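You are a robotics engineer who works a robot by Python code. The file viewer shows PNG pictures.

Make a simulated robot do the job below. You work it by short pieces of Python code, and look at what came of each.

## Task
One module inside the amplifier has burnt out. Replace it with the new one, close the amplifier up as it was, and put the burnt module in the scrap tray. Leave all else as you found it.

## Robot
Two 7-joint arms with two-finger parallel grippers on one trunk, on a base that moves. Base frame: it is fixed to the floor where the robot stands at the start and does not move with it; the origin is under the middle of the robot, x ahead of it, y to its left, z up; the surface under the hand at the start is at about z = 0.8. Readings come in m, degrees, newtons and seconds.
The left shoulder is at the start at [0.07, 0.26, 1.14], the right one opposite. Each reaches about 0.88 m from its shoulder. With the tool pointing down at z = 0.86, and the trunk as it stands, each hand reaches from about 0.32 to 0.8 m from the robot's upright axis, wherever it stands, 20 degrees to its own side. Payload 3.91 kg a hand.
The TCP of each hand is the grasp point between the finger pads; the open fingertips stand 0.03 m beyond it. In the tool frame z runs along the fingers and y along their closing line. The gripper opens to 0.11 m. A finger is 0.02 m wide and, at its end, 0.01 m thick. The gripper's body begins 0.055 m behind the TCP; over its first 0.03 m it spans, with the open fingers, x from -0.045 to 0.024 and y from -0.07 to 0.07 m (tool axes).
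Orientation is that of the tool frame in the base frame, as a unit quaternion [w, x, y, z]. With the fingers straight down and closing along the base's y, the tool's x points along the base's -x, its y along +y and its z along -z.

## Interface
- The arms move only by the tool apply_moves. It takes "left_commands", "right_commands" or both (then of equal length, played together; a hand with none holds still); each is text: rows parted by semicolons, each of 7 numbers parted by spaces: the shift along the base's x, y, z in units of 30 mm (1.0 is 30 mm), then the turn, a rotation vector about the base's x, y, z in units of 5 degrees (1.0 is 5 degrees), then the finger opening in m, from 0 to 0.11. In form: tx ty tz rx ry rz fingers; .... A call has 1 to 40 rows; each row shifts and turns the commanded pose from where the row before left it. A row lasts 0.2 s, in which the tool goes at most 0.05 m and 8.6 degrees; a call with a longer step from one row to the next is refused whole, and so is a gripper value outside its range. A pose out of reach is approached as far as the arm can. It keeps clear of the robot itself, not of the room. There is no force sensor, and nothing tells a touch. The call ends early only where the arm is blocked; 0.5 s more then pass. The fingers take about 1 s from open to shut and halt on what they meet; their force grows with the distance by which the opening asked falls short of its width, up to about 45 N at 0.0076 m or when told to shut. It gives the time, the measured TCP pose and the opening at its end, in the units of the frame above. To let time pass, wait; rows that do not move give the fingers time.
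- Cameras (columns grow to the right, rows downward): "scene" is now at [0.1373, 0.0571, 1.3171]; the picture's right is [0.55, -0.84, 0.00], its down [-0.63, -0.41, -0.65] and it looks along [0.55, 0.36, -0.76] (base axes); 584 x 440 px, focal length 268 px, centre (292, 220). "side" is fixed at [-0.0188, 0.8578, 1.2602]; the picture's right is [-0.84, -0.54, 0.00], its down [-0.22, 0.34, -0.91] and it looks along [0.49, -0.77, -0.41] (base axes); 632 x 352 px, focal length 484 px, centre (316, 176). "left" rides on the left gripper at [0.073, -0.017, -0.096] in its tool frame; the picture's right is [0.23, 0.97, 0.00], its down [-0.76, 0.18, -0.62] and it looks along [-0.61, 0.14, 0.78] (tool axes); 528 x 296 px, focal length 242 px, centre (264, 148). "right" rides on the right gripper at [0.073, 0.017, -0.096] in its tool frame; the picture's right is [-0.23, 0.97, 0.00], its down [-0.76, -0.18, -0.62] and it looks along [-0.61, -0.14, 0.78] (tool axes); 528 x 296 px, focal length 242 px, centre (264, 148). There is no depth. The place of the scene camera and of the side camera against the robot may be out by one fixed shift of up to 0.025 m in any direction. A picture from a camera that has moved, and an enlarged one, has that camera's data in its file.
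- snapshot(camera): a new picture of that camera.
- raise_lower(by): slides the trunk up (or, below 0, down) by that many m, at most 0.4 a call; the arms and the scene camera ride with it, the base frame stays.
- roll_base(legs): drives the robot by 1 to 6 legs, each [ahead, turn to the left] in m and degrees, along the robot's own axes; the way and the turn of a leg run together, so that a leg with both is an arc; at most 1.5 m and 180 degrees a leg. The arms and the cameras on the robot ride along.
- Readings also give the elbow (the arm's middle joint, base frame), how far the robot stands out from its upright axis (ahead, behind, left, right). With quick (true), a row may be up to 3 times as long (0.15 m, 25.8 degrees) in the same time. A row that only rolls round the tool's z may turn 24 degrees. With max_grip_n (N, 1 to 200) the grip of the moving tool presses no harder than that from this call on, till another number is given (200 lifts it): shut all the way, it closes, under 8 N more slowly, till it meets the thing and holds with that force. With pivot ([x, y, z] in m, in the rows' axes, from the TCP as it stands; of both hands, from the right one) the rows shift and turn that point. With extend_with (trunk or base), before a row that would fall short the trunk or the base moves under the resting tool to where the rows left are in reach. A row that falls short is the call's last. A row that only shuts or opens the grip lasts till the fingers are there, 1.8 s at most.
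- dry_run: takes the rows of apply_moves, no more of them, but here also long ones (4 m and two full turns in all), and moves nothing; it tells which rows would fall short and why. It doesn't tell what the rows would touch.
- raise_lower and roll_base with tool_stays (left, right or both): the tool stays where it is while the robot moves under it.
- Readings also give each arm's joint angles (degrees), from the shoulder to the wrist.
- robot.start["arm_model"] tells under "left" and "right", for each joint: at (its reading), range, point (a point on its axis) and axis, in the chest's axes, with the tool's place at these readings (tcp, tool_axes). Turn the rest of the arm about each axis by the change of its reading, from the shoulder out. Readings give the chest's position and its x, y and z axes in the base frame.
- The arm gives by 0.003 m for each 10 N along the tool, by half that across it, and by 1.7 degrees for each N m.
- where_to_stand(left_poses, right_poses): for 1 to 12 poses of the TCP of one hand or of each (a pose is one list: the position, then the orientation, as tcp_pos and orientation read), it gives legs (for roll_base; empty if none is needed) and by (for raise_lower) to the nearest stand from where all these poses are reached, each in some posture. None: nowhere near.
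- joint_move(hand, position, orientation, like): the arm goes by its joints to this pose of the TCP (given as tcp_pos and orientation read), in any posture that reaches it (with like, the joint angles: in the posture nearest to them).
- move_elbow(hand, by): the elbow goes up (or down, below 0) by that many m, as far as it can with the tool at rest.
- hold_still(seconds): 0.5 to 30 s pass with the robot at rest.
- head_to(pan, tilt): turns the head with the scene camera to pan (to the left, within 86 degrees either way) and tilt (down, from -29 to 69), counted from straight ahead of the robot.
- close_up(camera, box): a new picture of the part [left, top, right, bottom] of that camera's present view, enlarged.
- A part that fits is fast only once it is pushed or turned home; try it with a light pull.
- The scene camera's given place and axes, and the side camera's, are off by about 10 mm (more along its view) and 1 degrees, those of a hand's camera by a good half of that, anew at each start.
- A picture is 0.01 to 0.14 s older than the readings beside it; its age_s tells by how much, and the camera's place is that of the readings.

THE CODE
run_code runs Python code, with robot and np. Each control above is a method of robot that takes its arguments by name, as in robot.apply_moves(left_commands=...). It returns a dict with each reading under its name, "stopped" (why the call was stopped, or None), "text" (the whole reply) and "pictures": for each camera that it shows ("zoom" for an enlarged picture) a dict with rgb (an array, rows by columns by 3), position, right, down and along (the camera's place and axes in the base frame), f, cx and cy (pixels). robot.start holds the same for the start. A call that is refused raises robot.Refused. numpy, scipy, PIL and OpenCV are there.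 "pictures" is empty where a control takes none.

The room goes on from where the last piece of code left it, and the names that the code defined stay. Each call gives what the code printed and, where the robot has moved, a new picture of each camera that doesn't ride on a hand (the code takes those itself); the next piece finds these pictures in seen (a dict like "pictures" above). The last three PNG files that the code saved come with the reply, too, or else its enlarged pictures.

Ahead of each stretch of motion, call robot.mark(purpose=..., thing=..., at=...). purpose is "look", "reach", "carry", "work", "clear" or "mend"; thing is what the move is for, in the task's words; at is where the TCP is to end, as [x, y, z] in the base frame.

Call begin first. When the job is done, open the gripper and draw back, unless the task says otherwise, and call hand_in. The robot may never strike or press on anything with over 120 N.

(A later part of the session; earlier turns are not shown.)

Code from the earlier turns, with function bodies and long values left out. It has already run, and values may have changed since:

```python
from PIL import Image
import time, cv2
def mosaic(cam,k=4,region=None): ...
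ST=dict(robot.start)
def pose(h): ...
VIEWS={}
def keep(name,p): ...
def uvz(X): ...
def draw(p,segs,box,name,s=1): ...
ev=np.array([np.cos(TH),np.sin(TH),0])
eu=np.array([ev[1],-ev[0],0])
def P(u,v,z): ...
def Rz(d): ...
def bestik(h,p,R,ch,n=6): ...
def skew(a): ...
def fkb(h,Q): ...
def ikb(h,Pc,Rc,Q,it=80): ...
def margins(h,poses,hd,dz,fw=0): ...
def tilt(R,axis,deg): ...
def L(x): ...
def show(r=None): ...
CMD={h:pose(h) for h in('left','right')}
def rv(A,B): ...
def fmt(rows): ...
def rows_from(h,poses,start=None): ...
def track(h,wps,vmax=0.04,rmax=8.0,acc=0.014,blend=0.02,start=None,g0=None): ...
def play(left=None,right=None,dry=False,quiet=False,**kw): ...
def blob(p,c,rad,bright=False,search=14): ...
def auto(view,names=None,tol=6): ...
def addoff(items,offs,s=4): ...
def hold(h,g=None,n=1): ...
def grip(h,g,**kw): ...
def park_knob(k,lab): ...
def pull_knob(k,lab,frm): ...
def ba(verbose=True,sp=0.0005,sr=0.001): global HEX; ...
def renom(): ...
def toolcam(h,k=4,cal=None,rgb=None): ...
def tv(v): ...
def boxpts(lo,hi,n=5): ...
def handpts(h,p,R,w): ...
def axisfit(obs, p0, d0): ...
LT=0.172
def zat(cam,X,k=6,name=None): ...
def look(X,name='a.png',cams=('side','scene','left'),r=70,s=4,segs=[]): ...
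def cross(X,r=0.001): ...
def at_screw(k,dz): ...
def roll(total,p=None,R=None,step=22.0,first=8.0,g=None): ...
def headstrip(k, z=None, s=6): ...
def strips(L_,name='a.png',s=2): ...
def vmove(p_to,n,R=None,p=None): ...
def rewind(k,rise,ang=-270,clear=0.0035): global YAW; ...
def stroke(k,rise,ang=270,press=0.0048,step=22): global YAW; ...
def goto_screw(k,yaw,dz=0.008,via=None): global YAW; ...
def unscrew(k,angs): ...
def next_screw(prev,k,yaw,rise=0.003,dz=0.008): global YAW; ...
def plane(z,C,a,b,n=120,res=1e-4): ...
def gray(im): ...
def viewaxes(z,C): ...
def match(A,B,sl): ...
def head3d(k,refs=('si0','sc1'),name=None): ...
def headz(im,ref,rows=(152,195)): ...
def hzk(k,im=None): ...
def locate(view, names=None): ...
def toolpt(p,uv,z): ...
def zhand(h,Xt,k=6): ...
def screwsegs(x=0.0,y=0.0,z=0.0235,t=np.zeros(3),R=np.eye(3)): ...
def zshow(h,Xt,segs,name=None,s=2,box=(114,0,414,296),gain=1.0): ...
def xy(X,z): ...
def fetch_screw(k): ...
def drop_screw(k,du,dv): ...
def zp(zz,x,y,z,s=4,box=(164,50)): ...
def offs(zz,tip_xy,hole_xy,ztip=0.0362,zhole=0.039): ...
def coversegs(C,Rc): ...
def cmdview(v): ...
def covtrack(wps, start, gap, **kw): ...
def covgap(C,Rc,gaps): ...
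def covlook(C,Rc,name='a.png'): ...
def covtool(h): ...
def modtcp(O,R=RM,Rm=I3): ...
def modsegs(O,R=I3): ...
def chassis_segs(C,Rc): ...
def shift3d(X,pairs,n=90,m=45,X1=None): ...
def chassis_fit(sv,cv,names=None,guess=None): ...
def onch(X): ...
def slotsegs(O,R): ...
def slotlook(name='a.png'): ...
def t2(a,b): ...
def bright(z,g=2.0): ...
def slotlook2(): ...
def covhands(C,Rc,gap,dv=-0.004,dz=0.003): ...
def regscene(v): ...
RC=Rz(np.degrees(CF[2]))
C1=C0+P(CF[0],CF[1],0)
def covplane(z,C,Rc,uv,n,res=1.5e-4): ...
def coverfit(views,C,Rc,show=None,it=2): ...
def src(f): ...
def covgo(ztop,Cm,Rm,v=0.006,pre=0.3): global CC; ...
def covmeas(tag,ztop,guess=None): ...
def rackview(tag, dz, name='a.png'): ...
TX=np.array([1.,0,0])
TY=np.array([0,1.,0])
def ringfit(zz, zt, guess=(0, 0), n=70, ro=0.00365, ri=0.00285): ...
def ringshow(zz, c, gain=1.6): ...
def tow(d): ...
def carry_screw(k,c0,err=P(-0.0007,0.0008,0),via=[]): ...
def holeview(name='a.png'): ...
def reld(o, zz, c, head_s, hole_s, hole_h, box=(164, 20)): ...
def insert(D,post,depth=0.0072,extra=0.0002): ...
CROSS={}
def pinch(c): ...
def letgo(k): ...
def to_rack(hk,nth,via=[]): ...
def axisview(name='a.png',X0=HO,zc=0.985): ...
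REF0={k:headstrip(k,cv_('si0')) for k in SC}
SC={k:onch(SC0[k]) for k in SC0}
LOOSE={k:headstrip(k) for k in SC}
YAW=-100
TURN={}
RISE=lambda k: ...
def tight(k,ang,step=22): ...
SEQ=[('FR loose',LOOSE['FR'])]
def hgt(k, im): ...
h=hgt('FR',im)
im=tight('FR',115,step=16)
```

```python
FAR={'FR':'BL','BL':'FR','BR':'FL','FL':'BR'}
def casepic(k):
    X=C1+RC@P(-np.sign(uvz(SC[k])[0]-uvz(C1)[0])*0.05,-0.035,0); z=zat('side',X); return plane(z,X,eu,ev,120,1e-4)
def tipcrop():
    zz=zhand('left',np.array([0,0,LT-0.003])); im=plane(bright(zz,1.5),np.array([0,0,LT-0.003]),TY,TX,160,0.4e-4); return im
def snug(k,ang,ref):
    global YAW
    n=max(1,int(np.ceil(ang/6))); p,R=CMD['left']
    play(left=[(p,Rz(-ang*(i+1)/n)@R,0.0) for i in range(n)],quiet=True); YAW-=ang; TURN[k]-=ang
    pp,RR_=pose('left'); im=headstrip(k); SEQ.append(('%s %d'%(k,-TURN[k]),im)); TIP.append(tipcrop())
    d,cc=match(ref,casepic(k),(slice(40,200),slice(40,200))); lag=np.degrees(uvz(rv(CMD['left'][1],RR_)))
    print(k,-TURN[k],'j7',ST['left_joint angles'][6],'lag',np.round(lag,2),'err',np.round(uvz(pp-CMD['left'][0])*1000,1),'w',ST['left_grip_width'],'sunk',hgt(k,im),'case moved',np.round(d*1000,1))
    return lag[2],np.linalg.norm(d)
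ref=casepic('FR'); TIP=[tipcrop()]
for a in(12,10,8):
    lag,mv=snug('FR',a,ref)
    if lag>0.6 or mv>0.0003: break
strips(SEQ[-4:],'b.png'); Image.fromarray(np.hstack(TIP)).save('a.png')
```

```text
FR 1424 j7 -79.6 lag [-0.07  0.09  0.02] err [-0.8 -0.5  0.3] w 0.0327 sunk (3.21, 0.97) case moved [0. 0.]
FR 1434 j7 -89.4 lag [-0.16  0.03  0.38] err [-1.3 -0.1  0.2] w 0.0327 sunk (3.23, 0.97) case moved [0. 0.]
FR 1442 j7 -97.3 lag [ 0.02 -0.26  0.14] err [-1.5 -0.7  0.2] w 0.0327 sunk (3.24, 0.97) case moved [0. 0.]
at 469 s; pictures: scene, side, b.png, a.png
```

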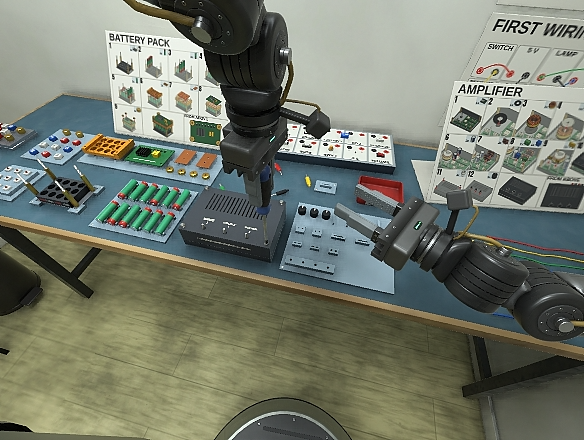

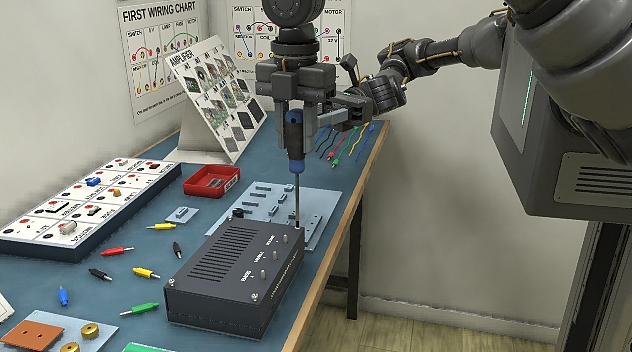

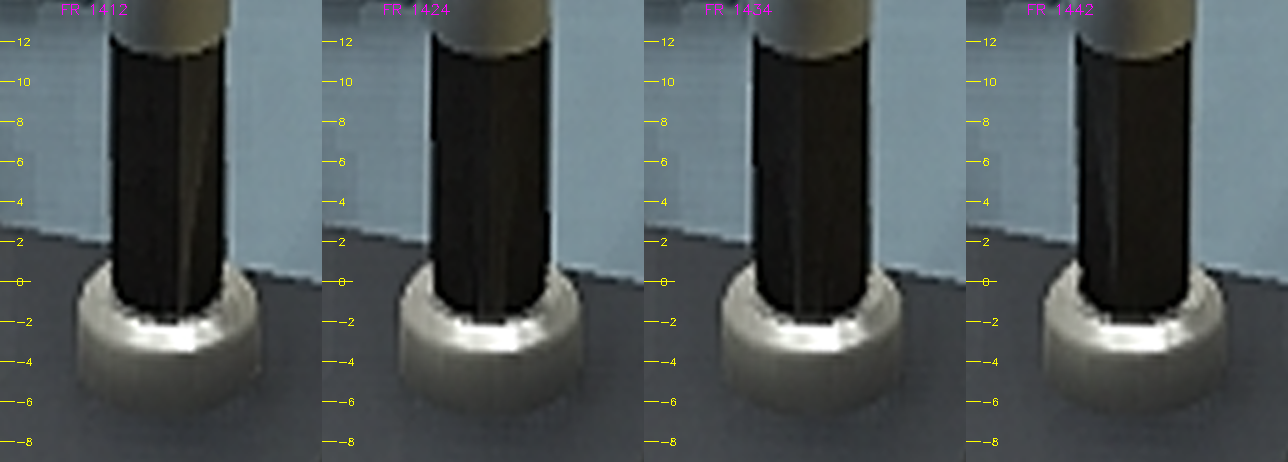

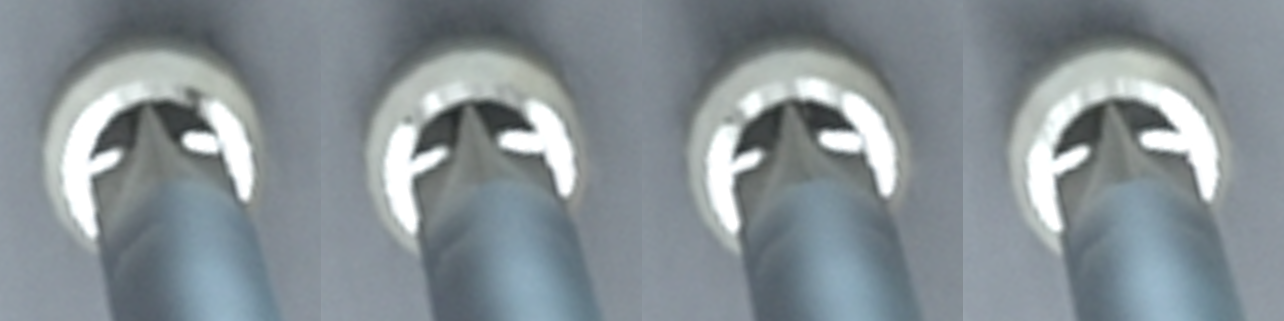

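```python
TIP=TIP[-1:]
for a in(10,10,10,10):
    lag,mv=snug('FR',a,ref)
    if lag>0.6 or mv>0.0003: break
strips(SEQ[-len(TIP):],'b.png'); Image.fromarray(np.hstack(TIP)).save('a.png')
```

```text
FR 1452 j7 -106.9 lag [-0.2   0.15  0.09] err [-1.6  0.   0.5] w 0.0327 sunk (3.25, 0.97) case moved [0. 0.]
FR 1462 j7 -116.5 lag [-0.11 -0.04  0.1 ] err [-0.7 -0.6  0.5] w 0.0327 sunk (3.26, 0.97) case moved [0. 0.]
FR 1472 j7 -125.8 lag [0.11 0.03 0.58] err [-0.6 -0.9  0.5] w 0.0327 sunk (3.26, 0.97) case moved [0. 0.]
FR 1482 j7 -135.8 lag [0.   0.   0.65] err [-0.4 -0.6  0.5] w 0.0327 sunk (3.27, 0.97) case moved [0. 0.]
at 473 s; pictures: scene, side, b.png, a.png
```

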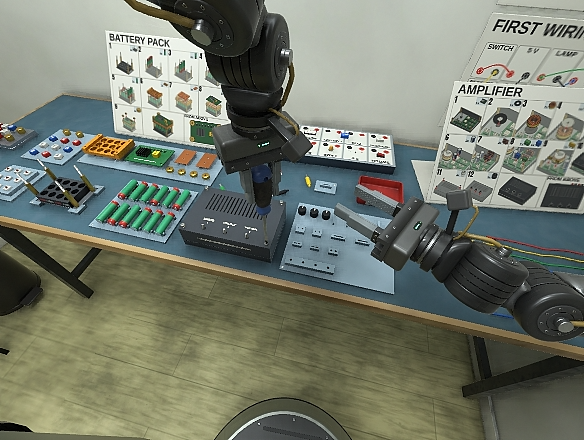

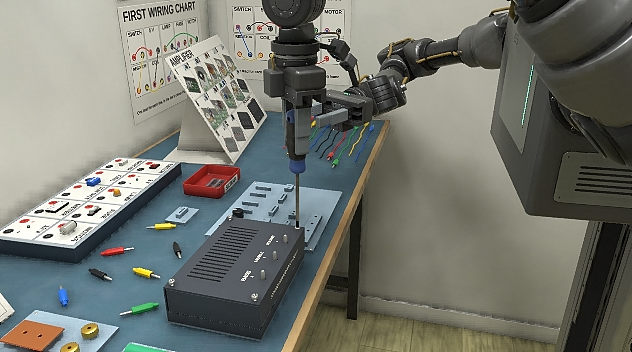

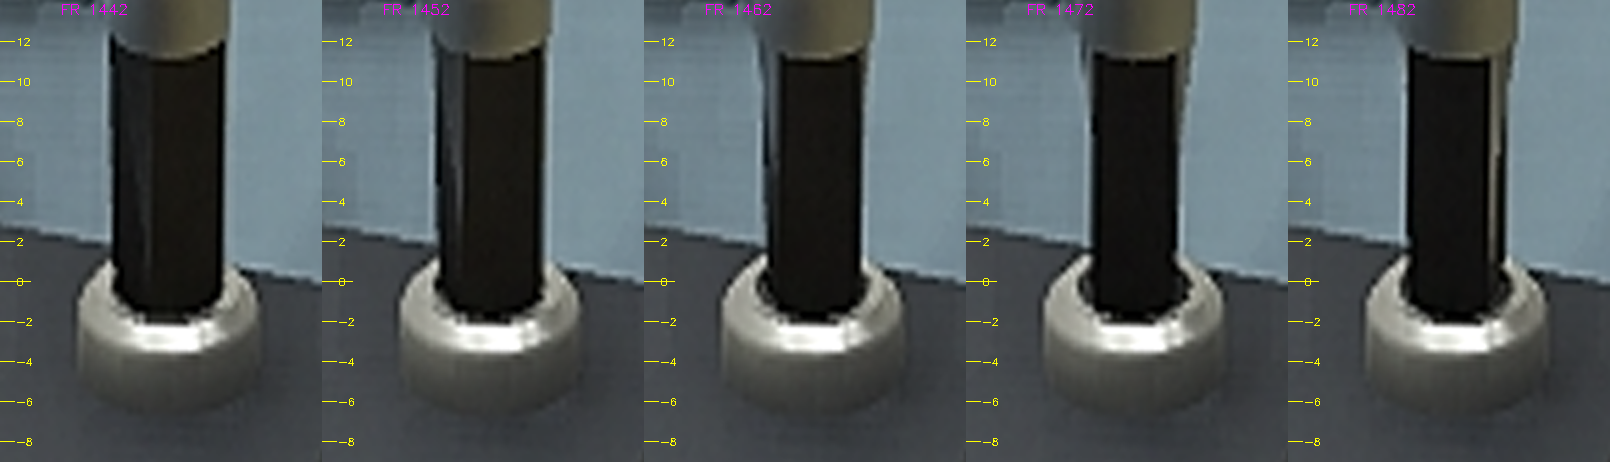

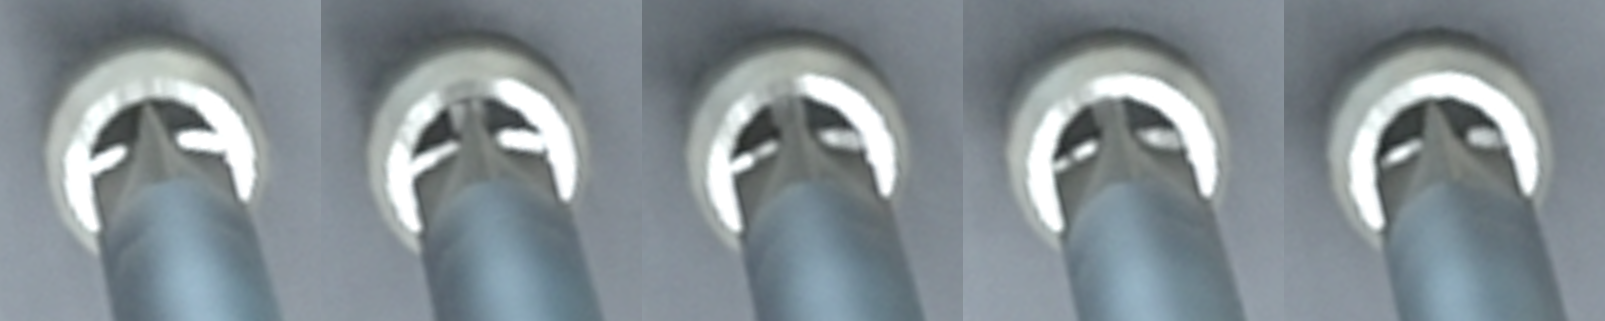

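```python
keep('L_t1',mosaic('left',4)); j0=ST['left_joint angles']
robot.mark(purpose='carry',thing='screwdriver to the front left cover screw',at=L(at_screw('FL',0.0072)))
play(left=vmove(at_screw('FR',0.008),3))
keep('L_t2',mosaic('left',4)); print(j0,ST['left_joint angles'])
def sim2(A,B,zt0,zt1,c,n=300,res=2e-4):
    a=gray(plane(tv(A),np.array([c[0],c[1],zt0]),TX,TY,n,res)).astype(np.float32); b=gray(plane(tv(B),np.array([c[0],c[1],zt1]),TX,TY,n,res)).astype(np.float32); return a,b
zc0=LT-0.0031+0.0042; zc1=LT+0.008+0.0042-0.0005
a,b=sim2('L_t1','L_t2',zc0,zc1,(0.0,0.0))
Image.fromarray(np.hstack([a,b]).astype(np.uint8)).save('a.png')
i1=draw(tv('L_t1'),[],(700,0,1500,900),None,1); i2=draw(tv('L_t2'),[],(700,0,1500,900),None,1); Image.fromarray(np.hstack([i1,i2])).save('b.png')
im=headstrip('FR'); print(hgt('FR',im)); strips([('now',im),('orig',REF0['FR'])],'c.png')
for A,B in(('L_t1','L_t2'),('L_i','L_t2'),('L_h','L_t2')):
    g0=gray(VIEWS[A]['rgb']).astype(np.float32); g1=gray(VIEWS[B]['rgb']).astype(np.float32)
    m=cv2.matchTemplate(g1[525:635,1005:1140],g0[540:620,1020:1125],cv2.TM_CCOEFF_NORMED); iy,ix=np.unravel_index(m.argmax(),m.shape)
    dx=0.5*(m[iy,ix-1]-m[iy,ix+1])/(m[iy,ix-1]-2*m[iy,ix]+m[iy,ix+1]); print(A,B,'handle hole shift px',round(float(ix+dx-15),2),iy-15,m.max())
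```

```text
left 3 rows; uvz [-0.1496  0.4561  1.0469] err mm [-1.7  0.4 -2.4] deg [0.09 0.13 0.24] w 0.0327 q [137.8, 11.4, -126.1, 111.8, -50.1, 34.8, -136.5] t 473.6
[136.7, 11.2, -126.5, 112.2, -49.6, 33.5, -135.8] [137.8, 11.4, -126.1, 111.8, -50.1, 34.8, -136.5]
(3.2, 0.98)
L_t1 L_t2 handle hole shift px -0.1 0 0.9729522
L_i L_t2 handle hole shift px 0.28 0 0.85476667
L_h L_t2 handle hole shift px 0.22 0 0.89314854
at 474 s; pictures: scene, side, a.png, b.png, c.png
```

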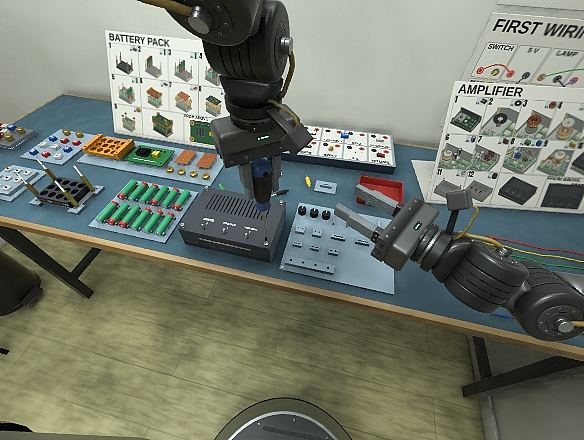

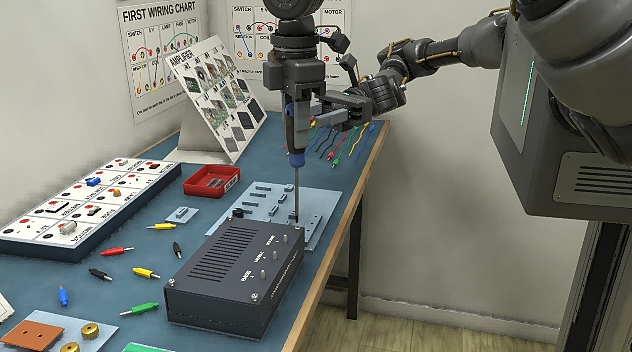

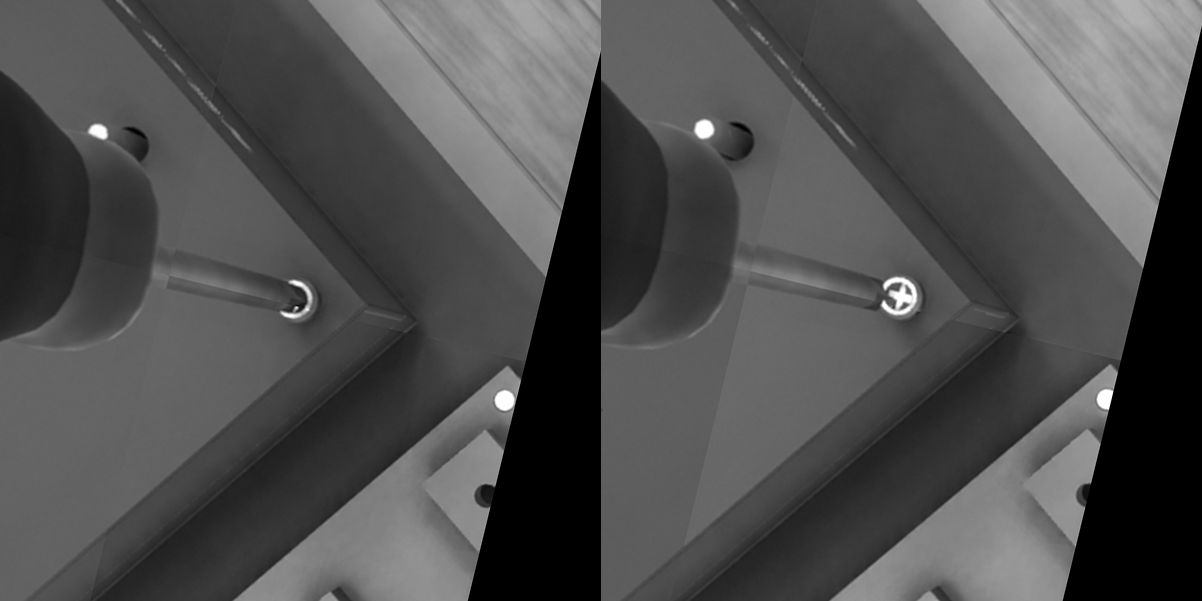

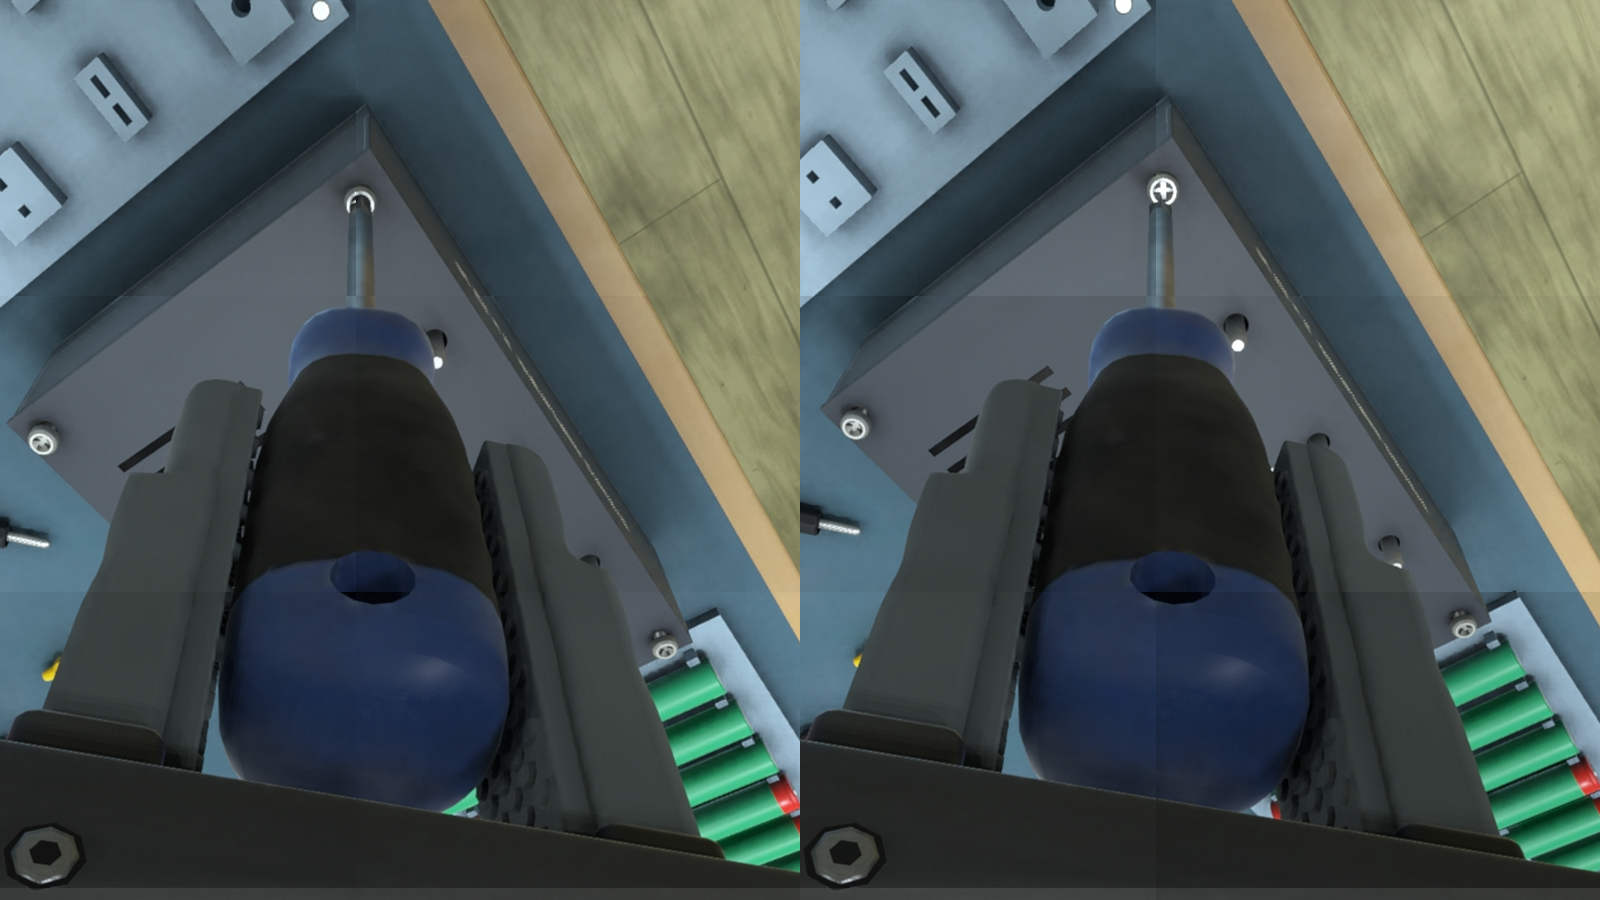

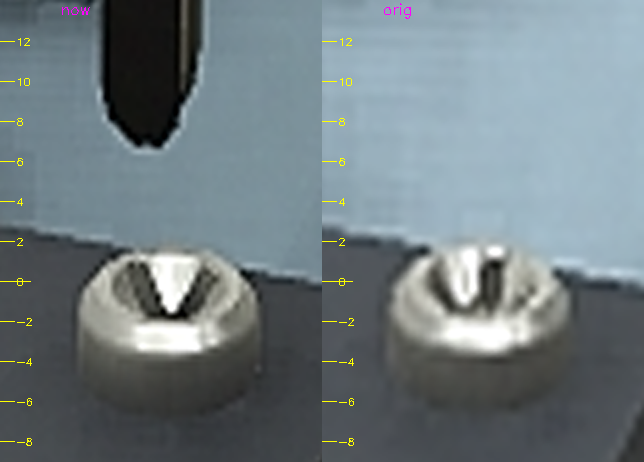

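```python
goto_screw('FL',17.4+CROSS['FL'],dz=0.0072,via=[at_screw('FR',0.02)+P(-0.008,-0.004,0),at_screw('FL',0.02)+P(0.008,-0.004,0)])
o=look(SC['FL']+[0,0,0.005],'a.png',segs=cross(SC['FL']+[0,0,0.0072],0.0008))
LOOSE['FL2']=headstrip('FL'); print(hgt('FL',LOOSE['FL2']))
```

```text
left 18 rows; uvz [-0.3403  0.4564  1.0468] err mm [-1.   0.7 -1.7] deg [ 0.11 -0.01  0.28] w 0.0327 q [134.8, 38.0, -125.0, 112.1, -72.7, 29.6, 157.9] t 477.7
(0.03, 0.98)
at 478 s; pictures: scene, side, a.png
```

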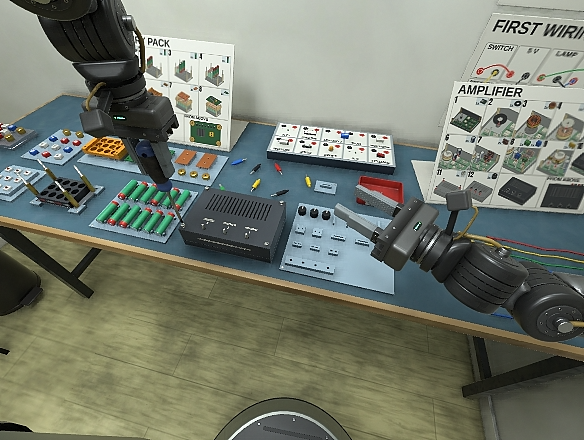

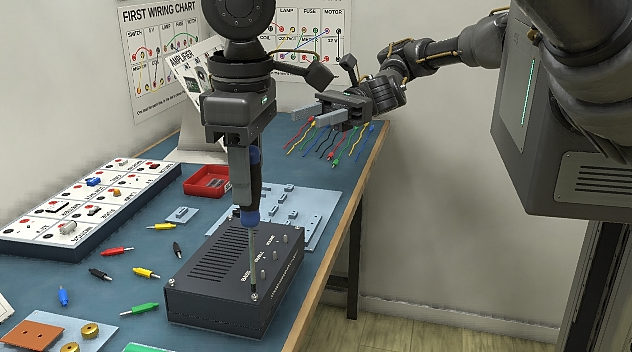

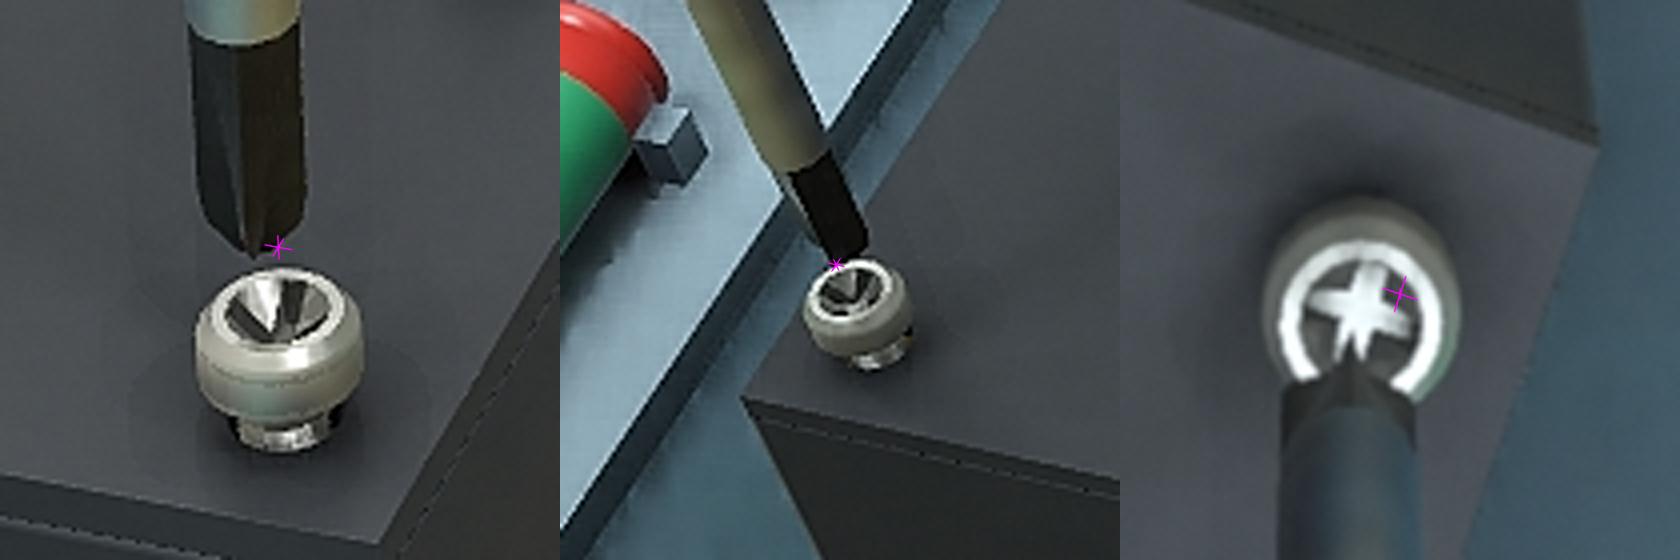

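```python
COR=P(0.0013,-0.0005,0.0003)
robot.mark(purpose='work',thing='front left cover screw',at=L(at_screw('FL',-0.004)))
play(left=vmove(at_screw('FL',0.0052),2),quiet=True)
SEQ=[('FL loose',LOOSE['FL'])]
im=tight('FL',310); h=hgt('FL',im); print('   sunk',h)
strips(SEQ,'b.png')
o=look(SC['FL']+[0,0,0.005],'a.png')
```

```text
FL turned 310 yaw -288.6 j7 -150.5 lag deg [0.15 0.29 0.21] err mm [-1.5  0.8  0.2] w 0.0327
   head [2.0, -0.3, 0.82] expected 2.51
   sunk (0.95, 0.92)
at 483 s; pictures: scene, side, b.png, a.png
```

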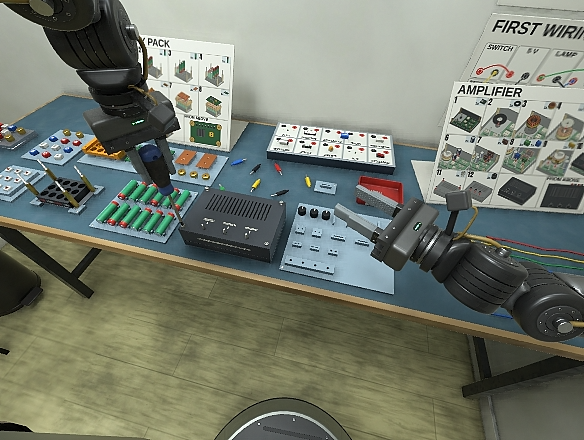

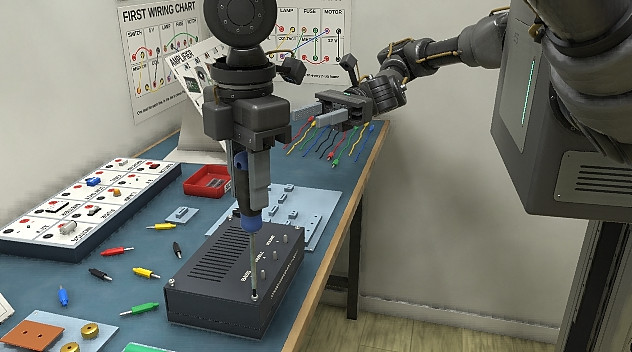

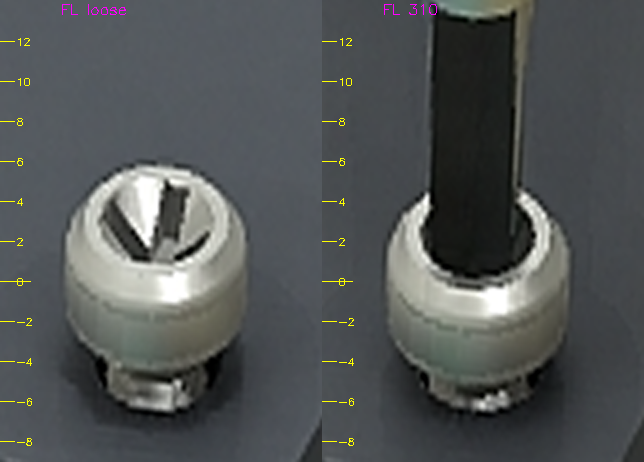

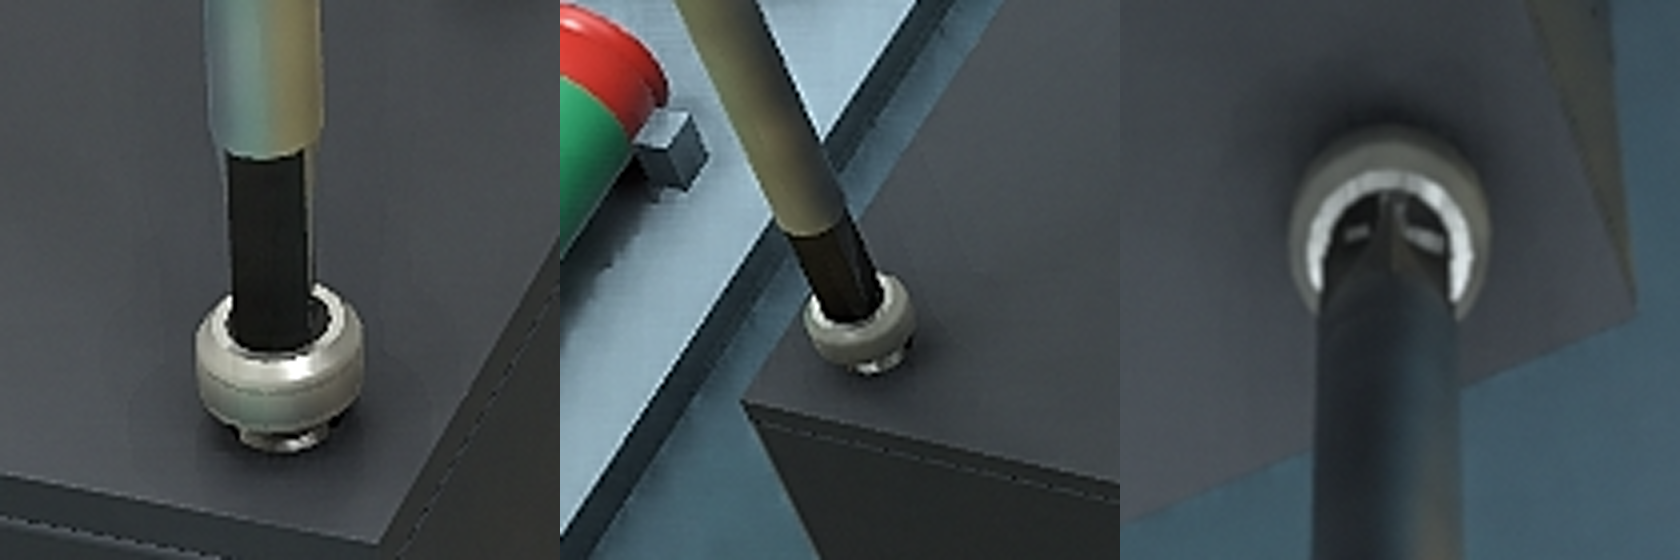

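```python
first=SEQ[-1][1]
def hrel(im,ref,r0,r1):
    a=gray(im).astype(np.float32); b=gray(ref).astype(np.float32)
    m=cv2.matchTemplate(a[r0-5:min(231,r1+35),20:146],b[r0:r1,30:131],cv2.TM_CCOEFF_NORMED); iy,ix=np.unravel_index(m.argmax(),m.shape)
    d=0.5*(m[iy-1,ix]-m[iy+1,ix])/(m[iy-1,ix]-2*m[iy,ix]+m[iy+1,ix]) if 0<iy<m.shape[0]-1 else 0
    return round(float((iy+d-5)*0.1),2),round(float(m.max()),2)
for i in range(3):
    rewind('FL',RISE('FL'),ang=270); im=tight('FL',270); print('   sunk',hgt('FL',im),'since first',hrel(im,first,135,180))
strips(SEQ,'b.png')
o=look(SC['FL']+[0,0,0.005],'a.png')
```

```text
FL turned 580 yaw -288.6 j7 -150.9 lag deg [0.07 0.14 0.37] err mm [-1.9  0.1  0.6] w 0.0327
   head [1.5, -0.3, 0.83] expected 1.91
   sunk (1.49, 0.93) since first (0.57, 0.98)
FL turned 850 yaw -288.6 j7 -150.3 lag deg [0.18 0.18 0.37] err mm [-1.2 -0.1  1. ] w 0.0327
   head [1.0, -0.3, 0.85] expected 1.31
   sunk (2.0, 0.94) since first (1.14, 0.96)
FL turned 1120 yaw -288.6 j7 -150.0 lag deg [0.   0.36 0.53] err mm [-0.8  0.6  0.1] w 0.0327
   head [0.4, -0.3, 0.85] expected 0.71
   sunk (2.65, 0.94) since first (1.77, 0.96)
at 505 s; pictures: scene, side, b.png, a.png
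```

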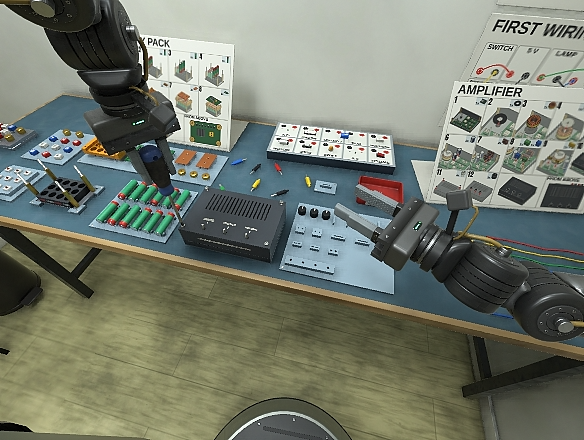

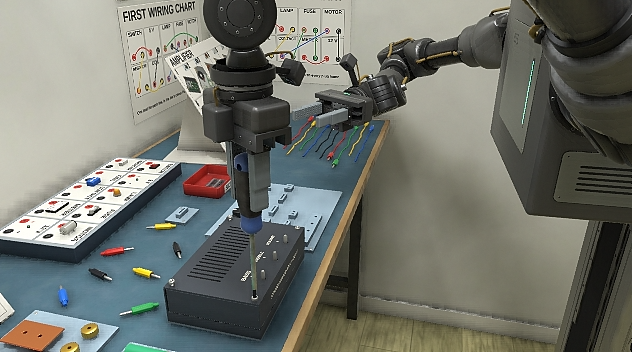

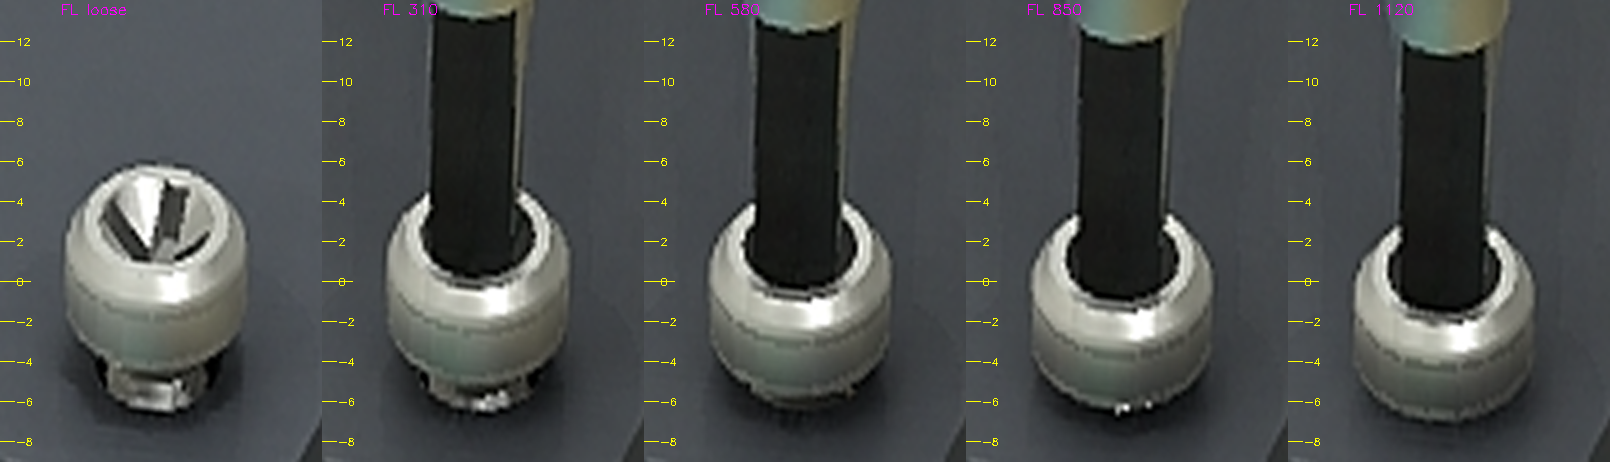

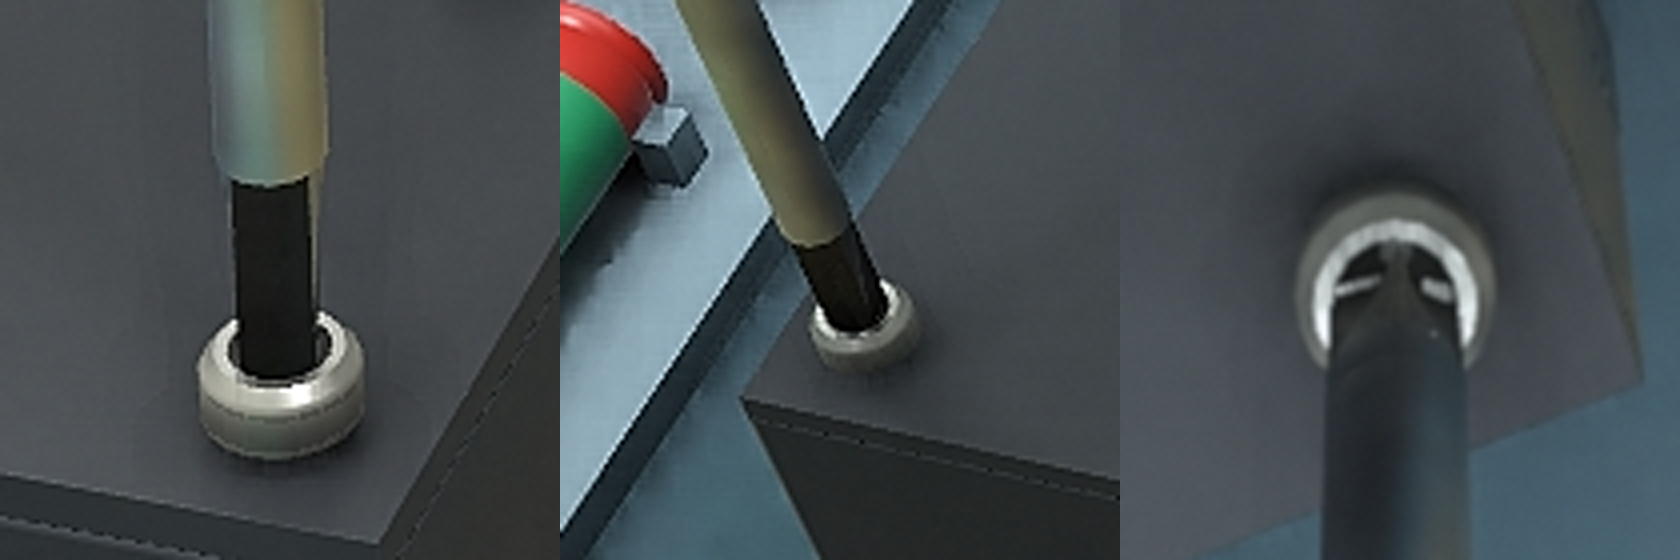

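```python
i1120=SEQ[-1][1]; ref=casepic('FL'); TIP=[]
rewind('FL',RISE('FL'),ang=270); im=tight('FL',220); print('   since 1120',hrel(im,i1120,150,195),'nominal',220/450)
for a in(25,25):
    lag,mv=snug('FL',a,ref); print('   since 1120',hrel(SEQ[-1][1],i1120,150,195),'nominal',round((-TURN['FL']-1120)/450,2))
    if lag>0.9 or mv>0.0003: break
strips(SEQ[-4:]+[('orig',REF0['FL'])],'b.png'); Image.fromarray(np.hstack(TIP)).save('a.png')
```

```text
FL turned 1340 yaw -238.6 j7 -100.6 lag deg [0.   0.16 0.7 ] err mm [-1.1  1.7  0.4] w 0.0327
   head [-0.3, -0.2, 0.84] expected 0.22
   since 1120 (0.5, 0.96) nominal 0.4888888888888889
FL 1365 j7 -125.4 lag [0.18 0.37 0.33] err [-1.9 -1.2  0.2] w 0.0327 sunk (3.2, 0.93) case moved [0. 0.]
   since 1120 (0.54, 0.98) nominal 0.54
FL 1390 j7 -150.7 lag [-0.04  0.47  0.62] err [-1.3 -0.1 -0.9] w 0.0327 sunk (3.26, 0.93) case moved [0. 0.]
   since 1120 (0.58, 0.99) nominal 0.6
at 515 s; pictures: scene, side, b.png, a.png
```

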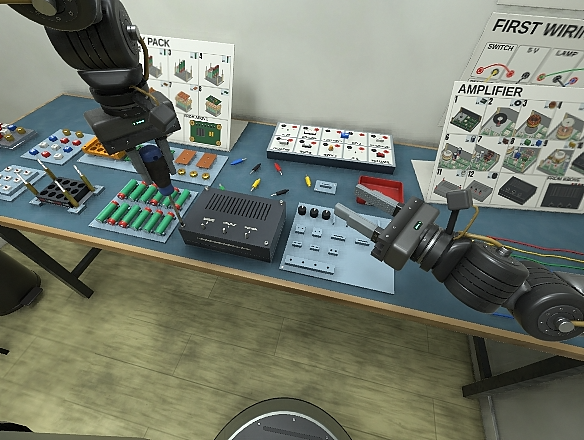

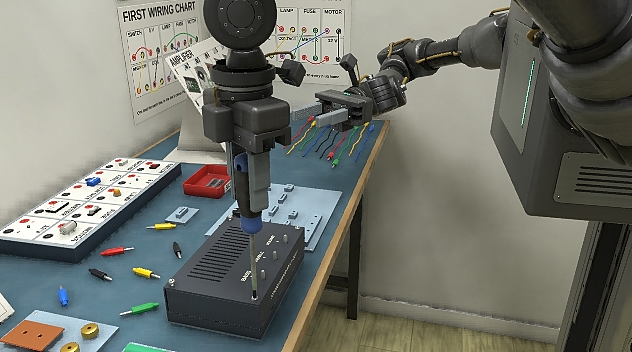

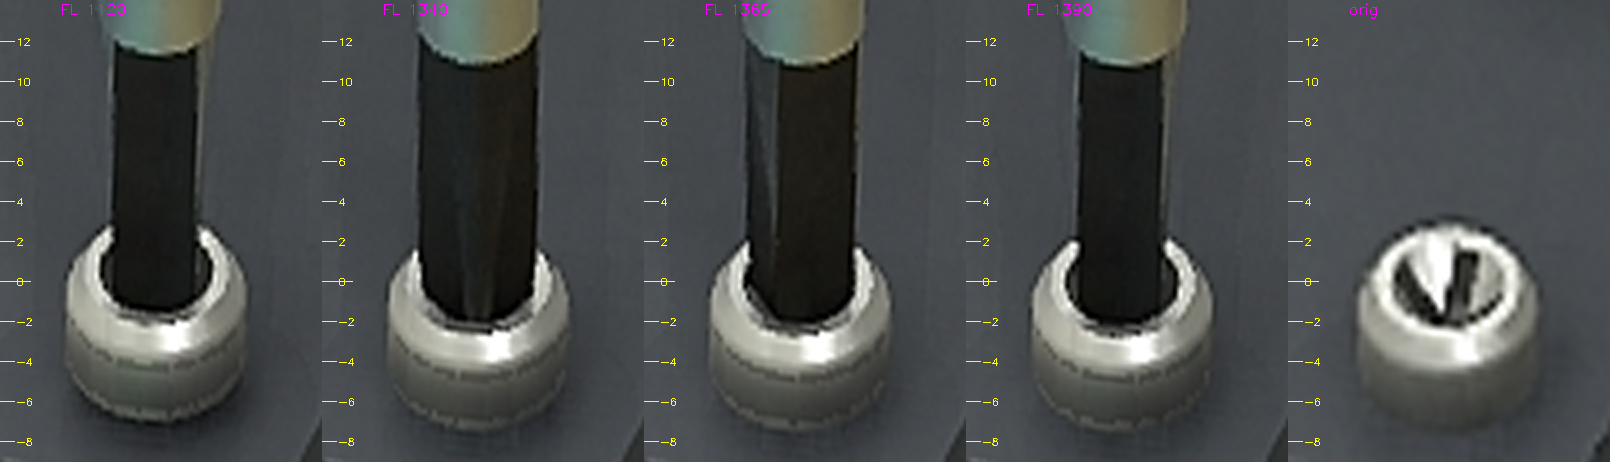

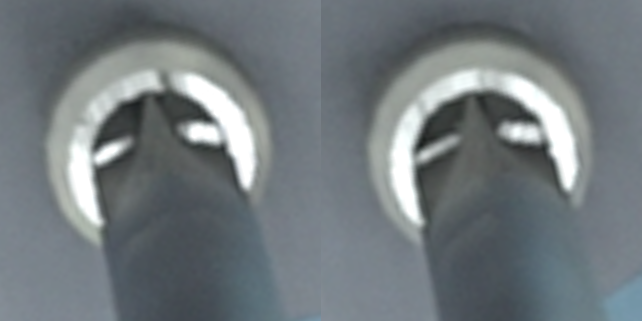

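```python
i1390=SEQ[-1][1]; TIP=[]
rewind('FL',RISE('FL'),ang=180); im=tight('FL',45,step=14); print('   since 1390',hrel(im,i1390,150,200),'nominal',45/450)
for a in(15,15,15,15):
    lag,mv=snug('FL',a,ref); print('   since 1390',hrel(SEQ[-1][1],i1390,150,200),'nominal',round((-TURN['FL']-1390)/450,2))
    if lag>1.0 or mv>0.0003: break
strips(SEQ[-5:],'b.png'); Image.fromarray(np.hstack(TIP)).save('a.png')
```

```text
FL turned 1435 yaw -153.6 j7 -16.0 lag deg [-0.2   0.47  0.67] err mm [-0.1  0.3  1. ] w 0.0327
   head [-0.5, -0.3, 0.84] expected 0.01
   since 1390 (0.1, 0.96) nominal 0.1
FL 1450 j7 -30.7 lag [0.27 0.18 0.53] err [-1.8 -0.7  0.9] w 0.0327 sunk (3.43, 0.92) case moved [0. 0.]
   since 1390 (0.13, 0.97) nominal 0.13
FL 1465 j7 -45.3 lag [0.15 0.43 0.51] err [-1.7 -0.4  0.9] w 0.0327 sunk (3.41, 0.93) case moved [0. 0.]
   since 1390 (0.16, 0.97) nominal 0.17
FL 1480 j7 -60.2 lag [-0.1   0.31  0.77] err [-2.   0.5  0.9] w 0.0327 sunk (3.37, 0.94) case moved [0. 0.]
   since 1390 (0.17, 0.98) nominal 0.2
FL 1495 j7 -75.5 lag [0.07 0.51 0.61] err [-1.5  0.4  0.9] w 0.0327 sunk (3.41, 0.93) case moved [0. 0.]
   since 1390 (0.18, 0.98) nominal 0.23
at 525 s; pictures: scene, side, b.png, a.png
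```

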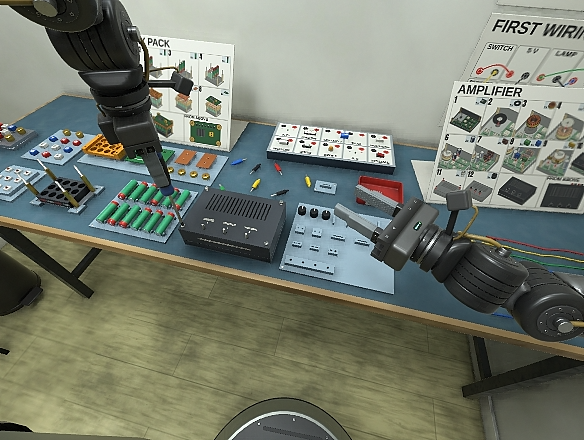

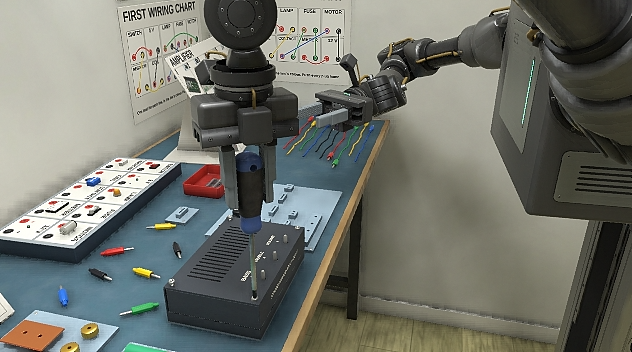

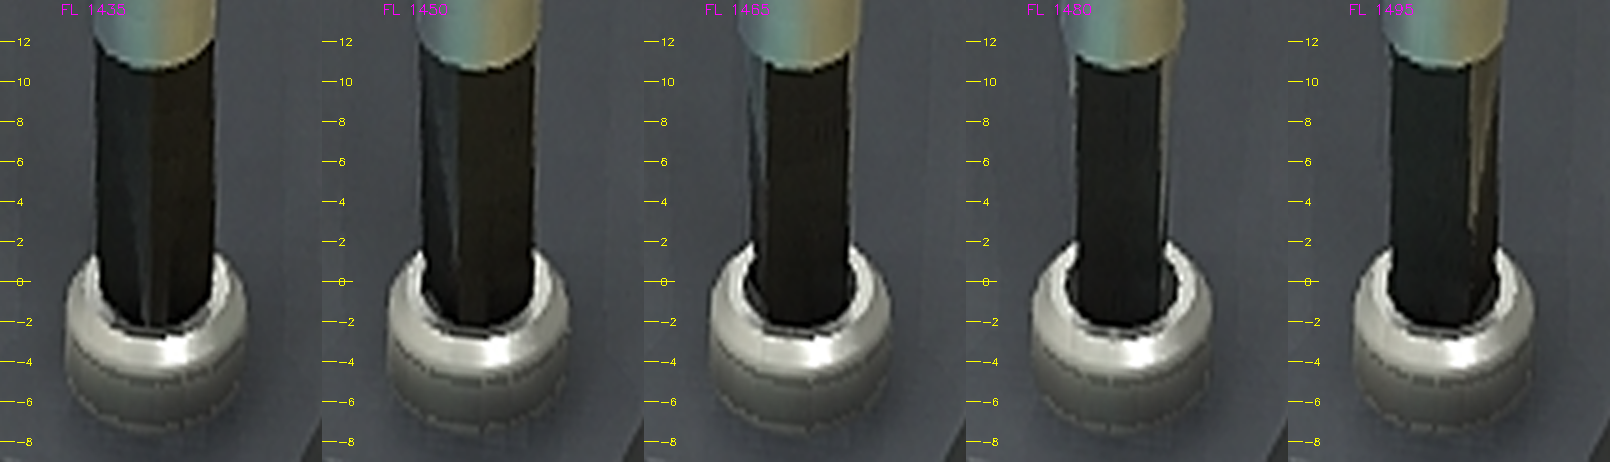

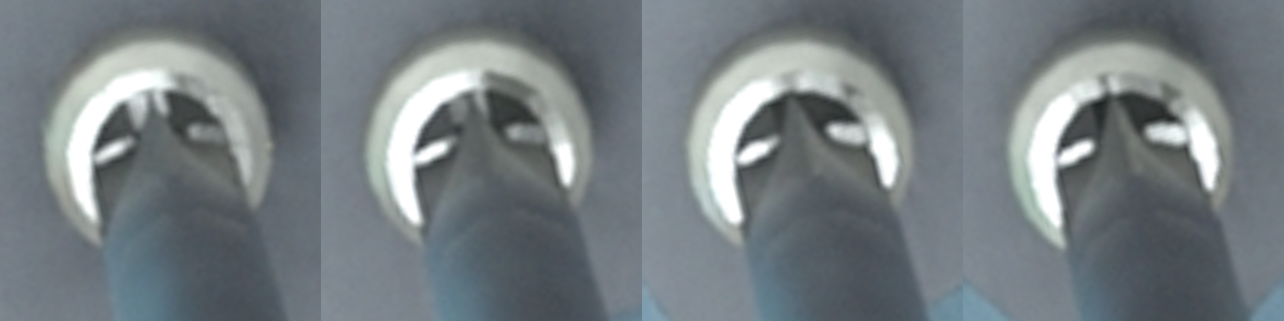

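```python
TIP=TIP[-1:]
for a in(20,20):
    lag,mv=snug('FL',a,ref); print('   since 1390',hrel(SEQ[-1][1],i1390,150,200),'nominal',round((-TURN['FL']-1390)/450,2))
    if lag>1.1 or mv>0.0003: break
strips(SEQ[-5:],'b.png'); Image.fromarray(np.hstack(TIP)).save('a.png')
```

```text
FL 1515 j7 -94.7 lag [0.08 0.24 1.39] err [-2.1  0.1  0.9] w 0.0327 sunk (3.43, 0.93) case moved [0. 0.]
   since 1390 (0.18, 0.97) nominal 0.28
at 526 s; pictures: scene, side, b.png, a.png
```

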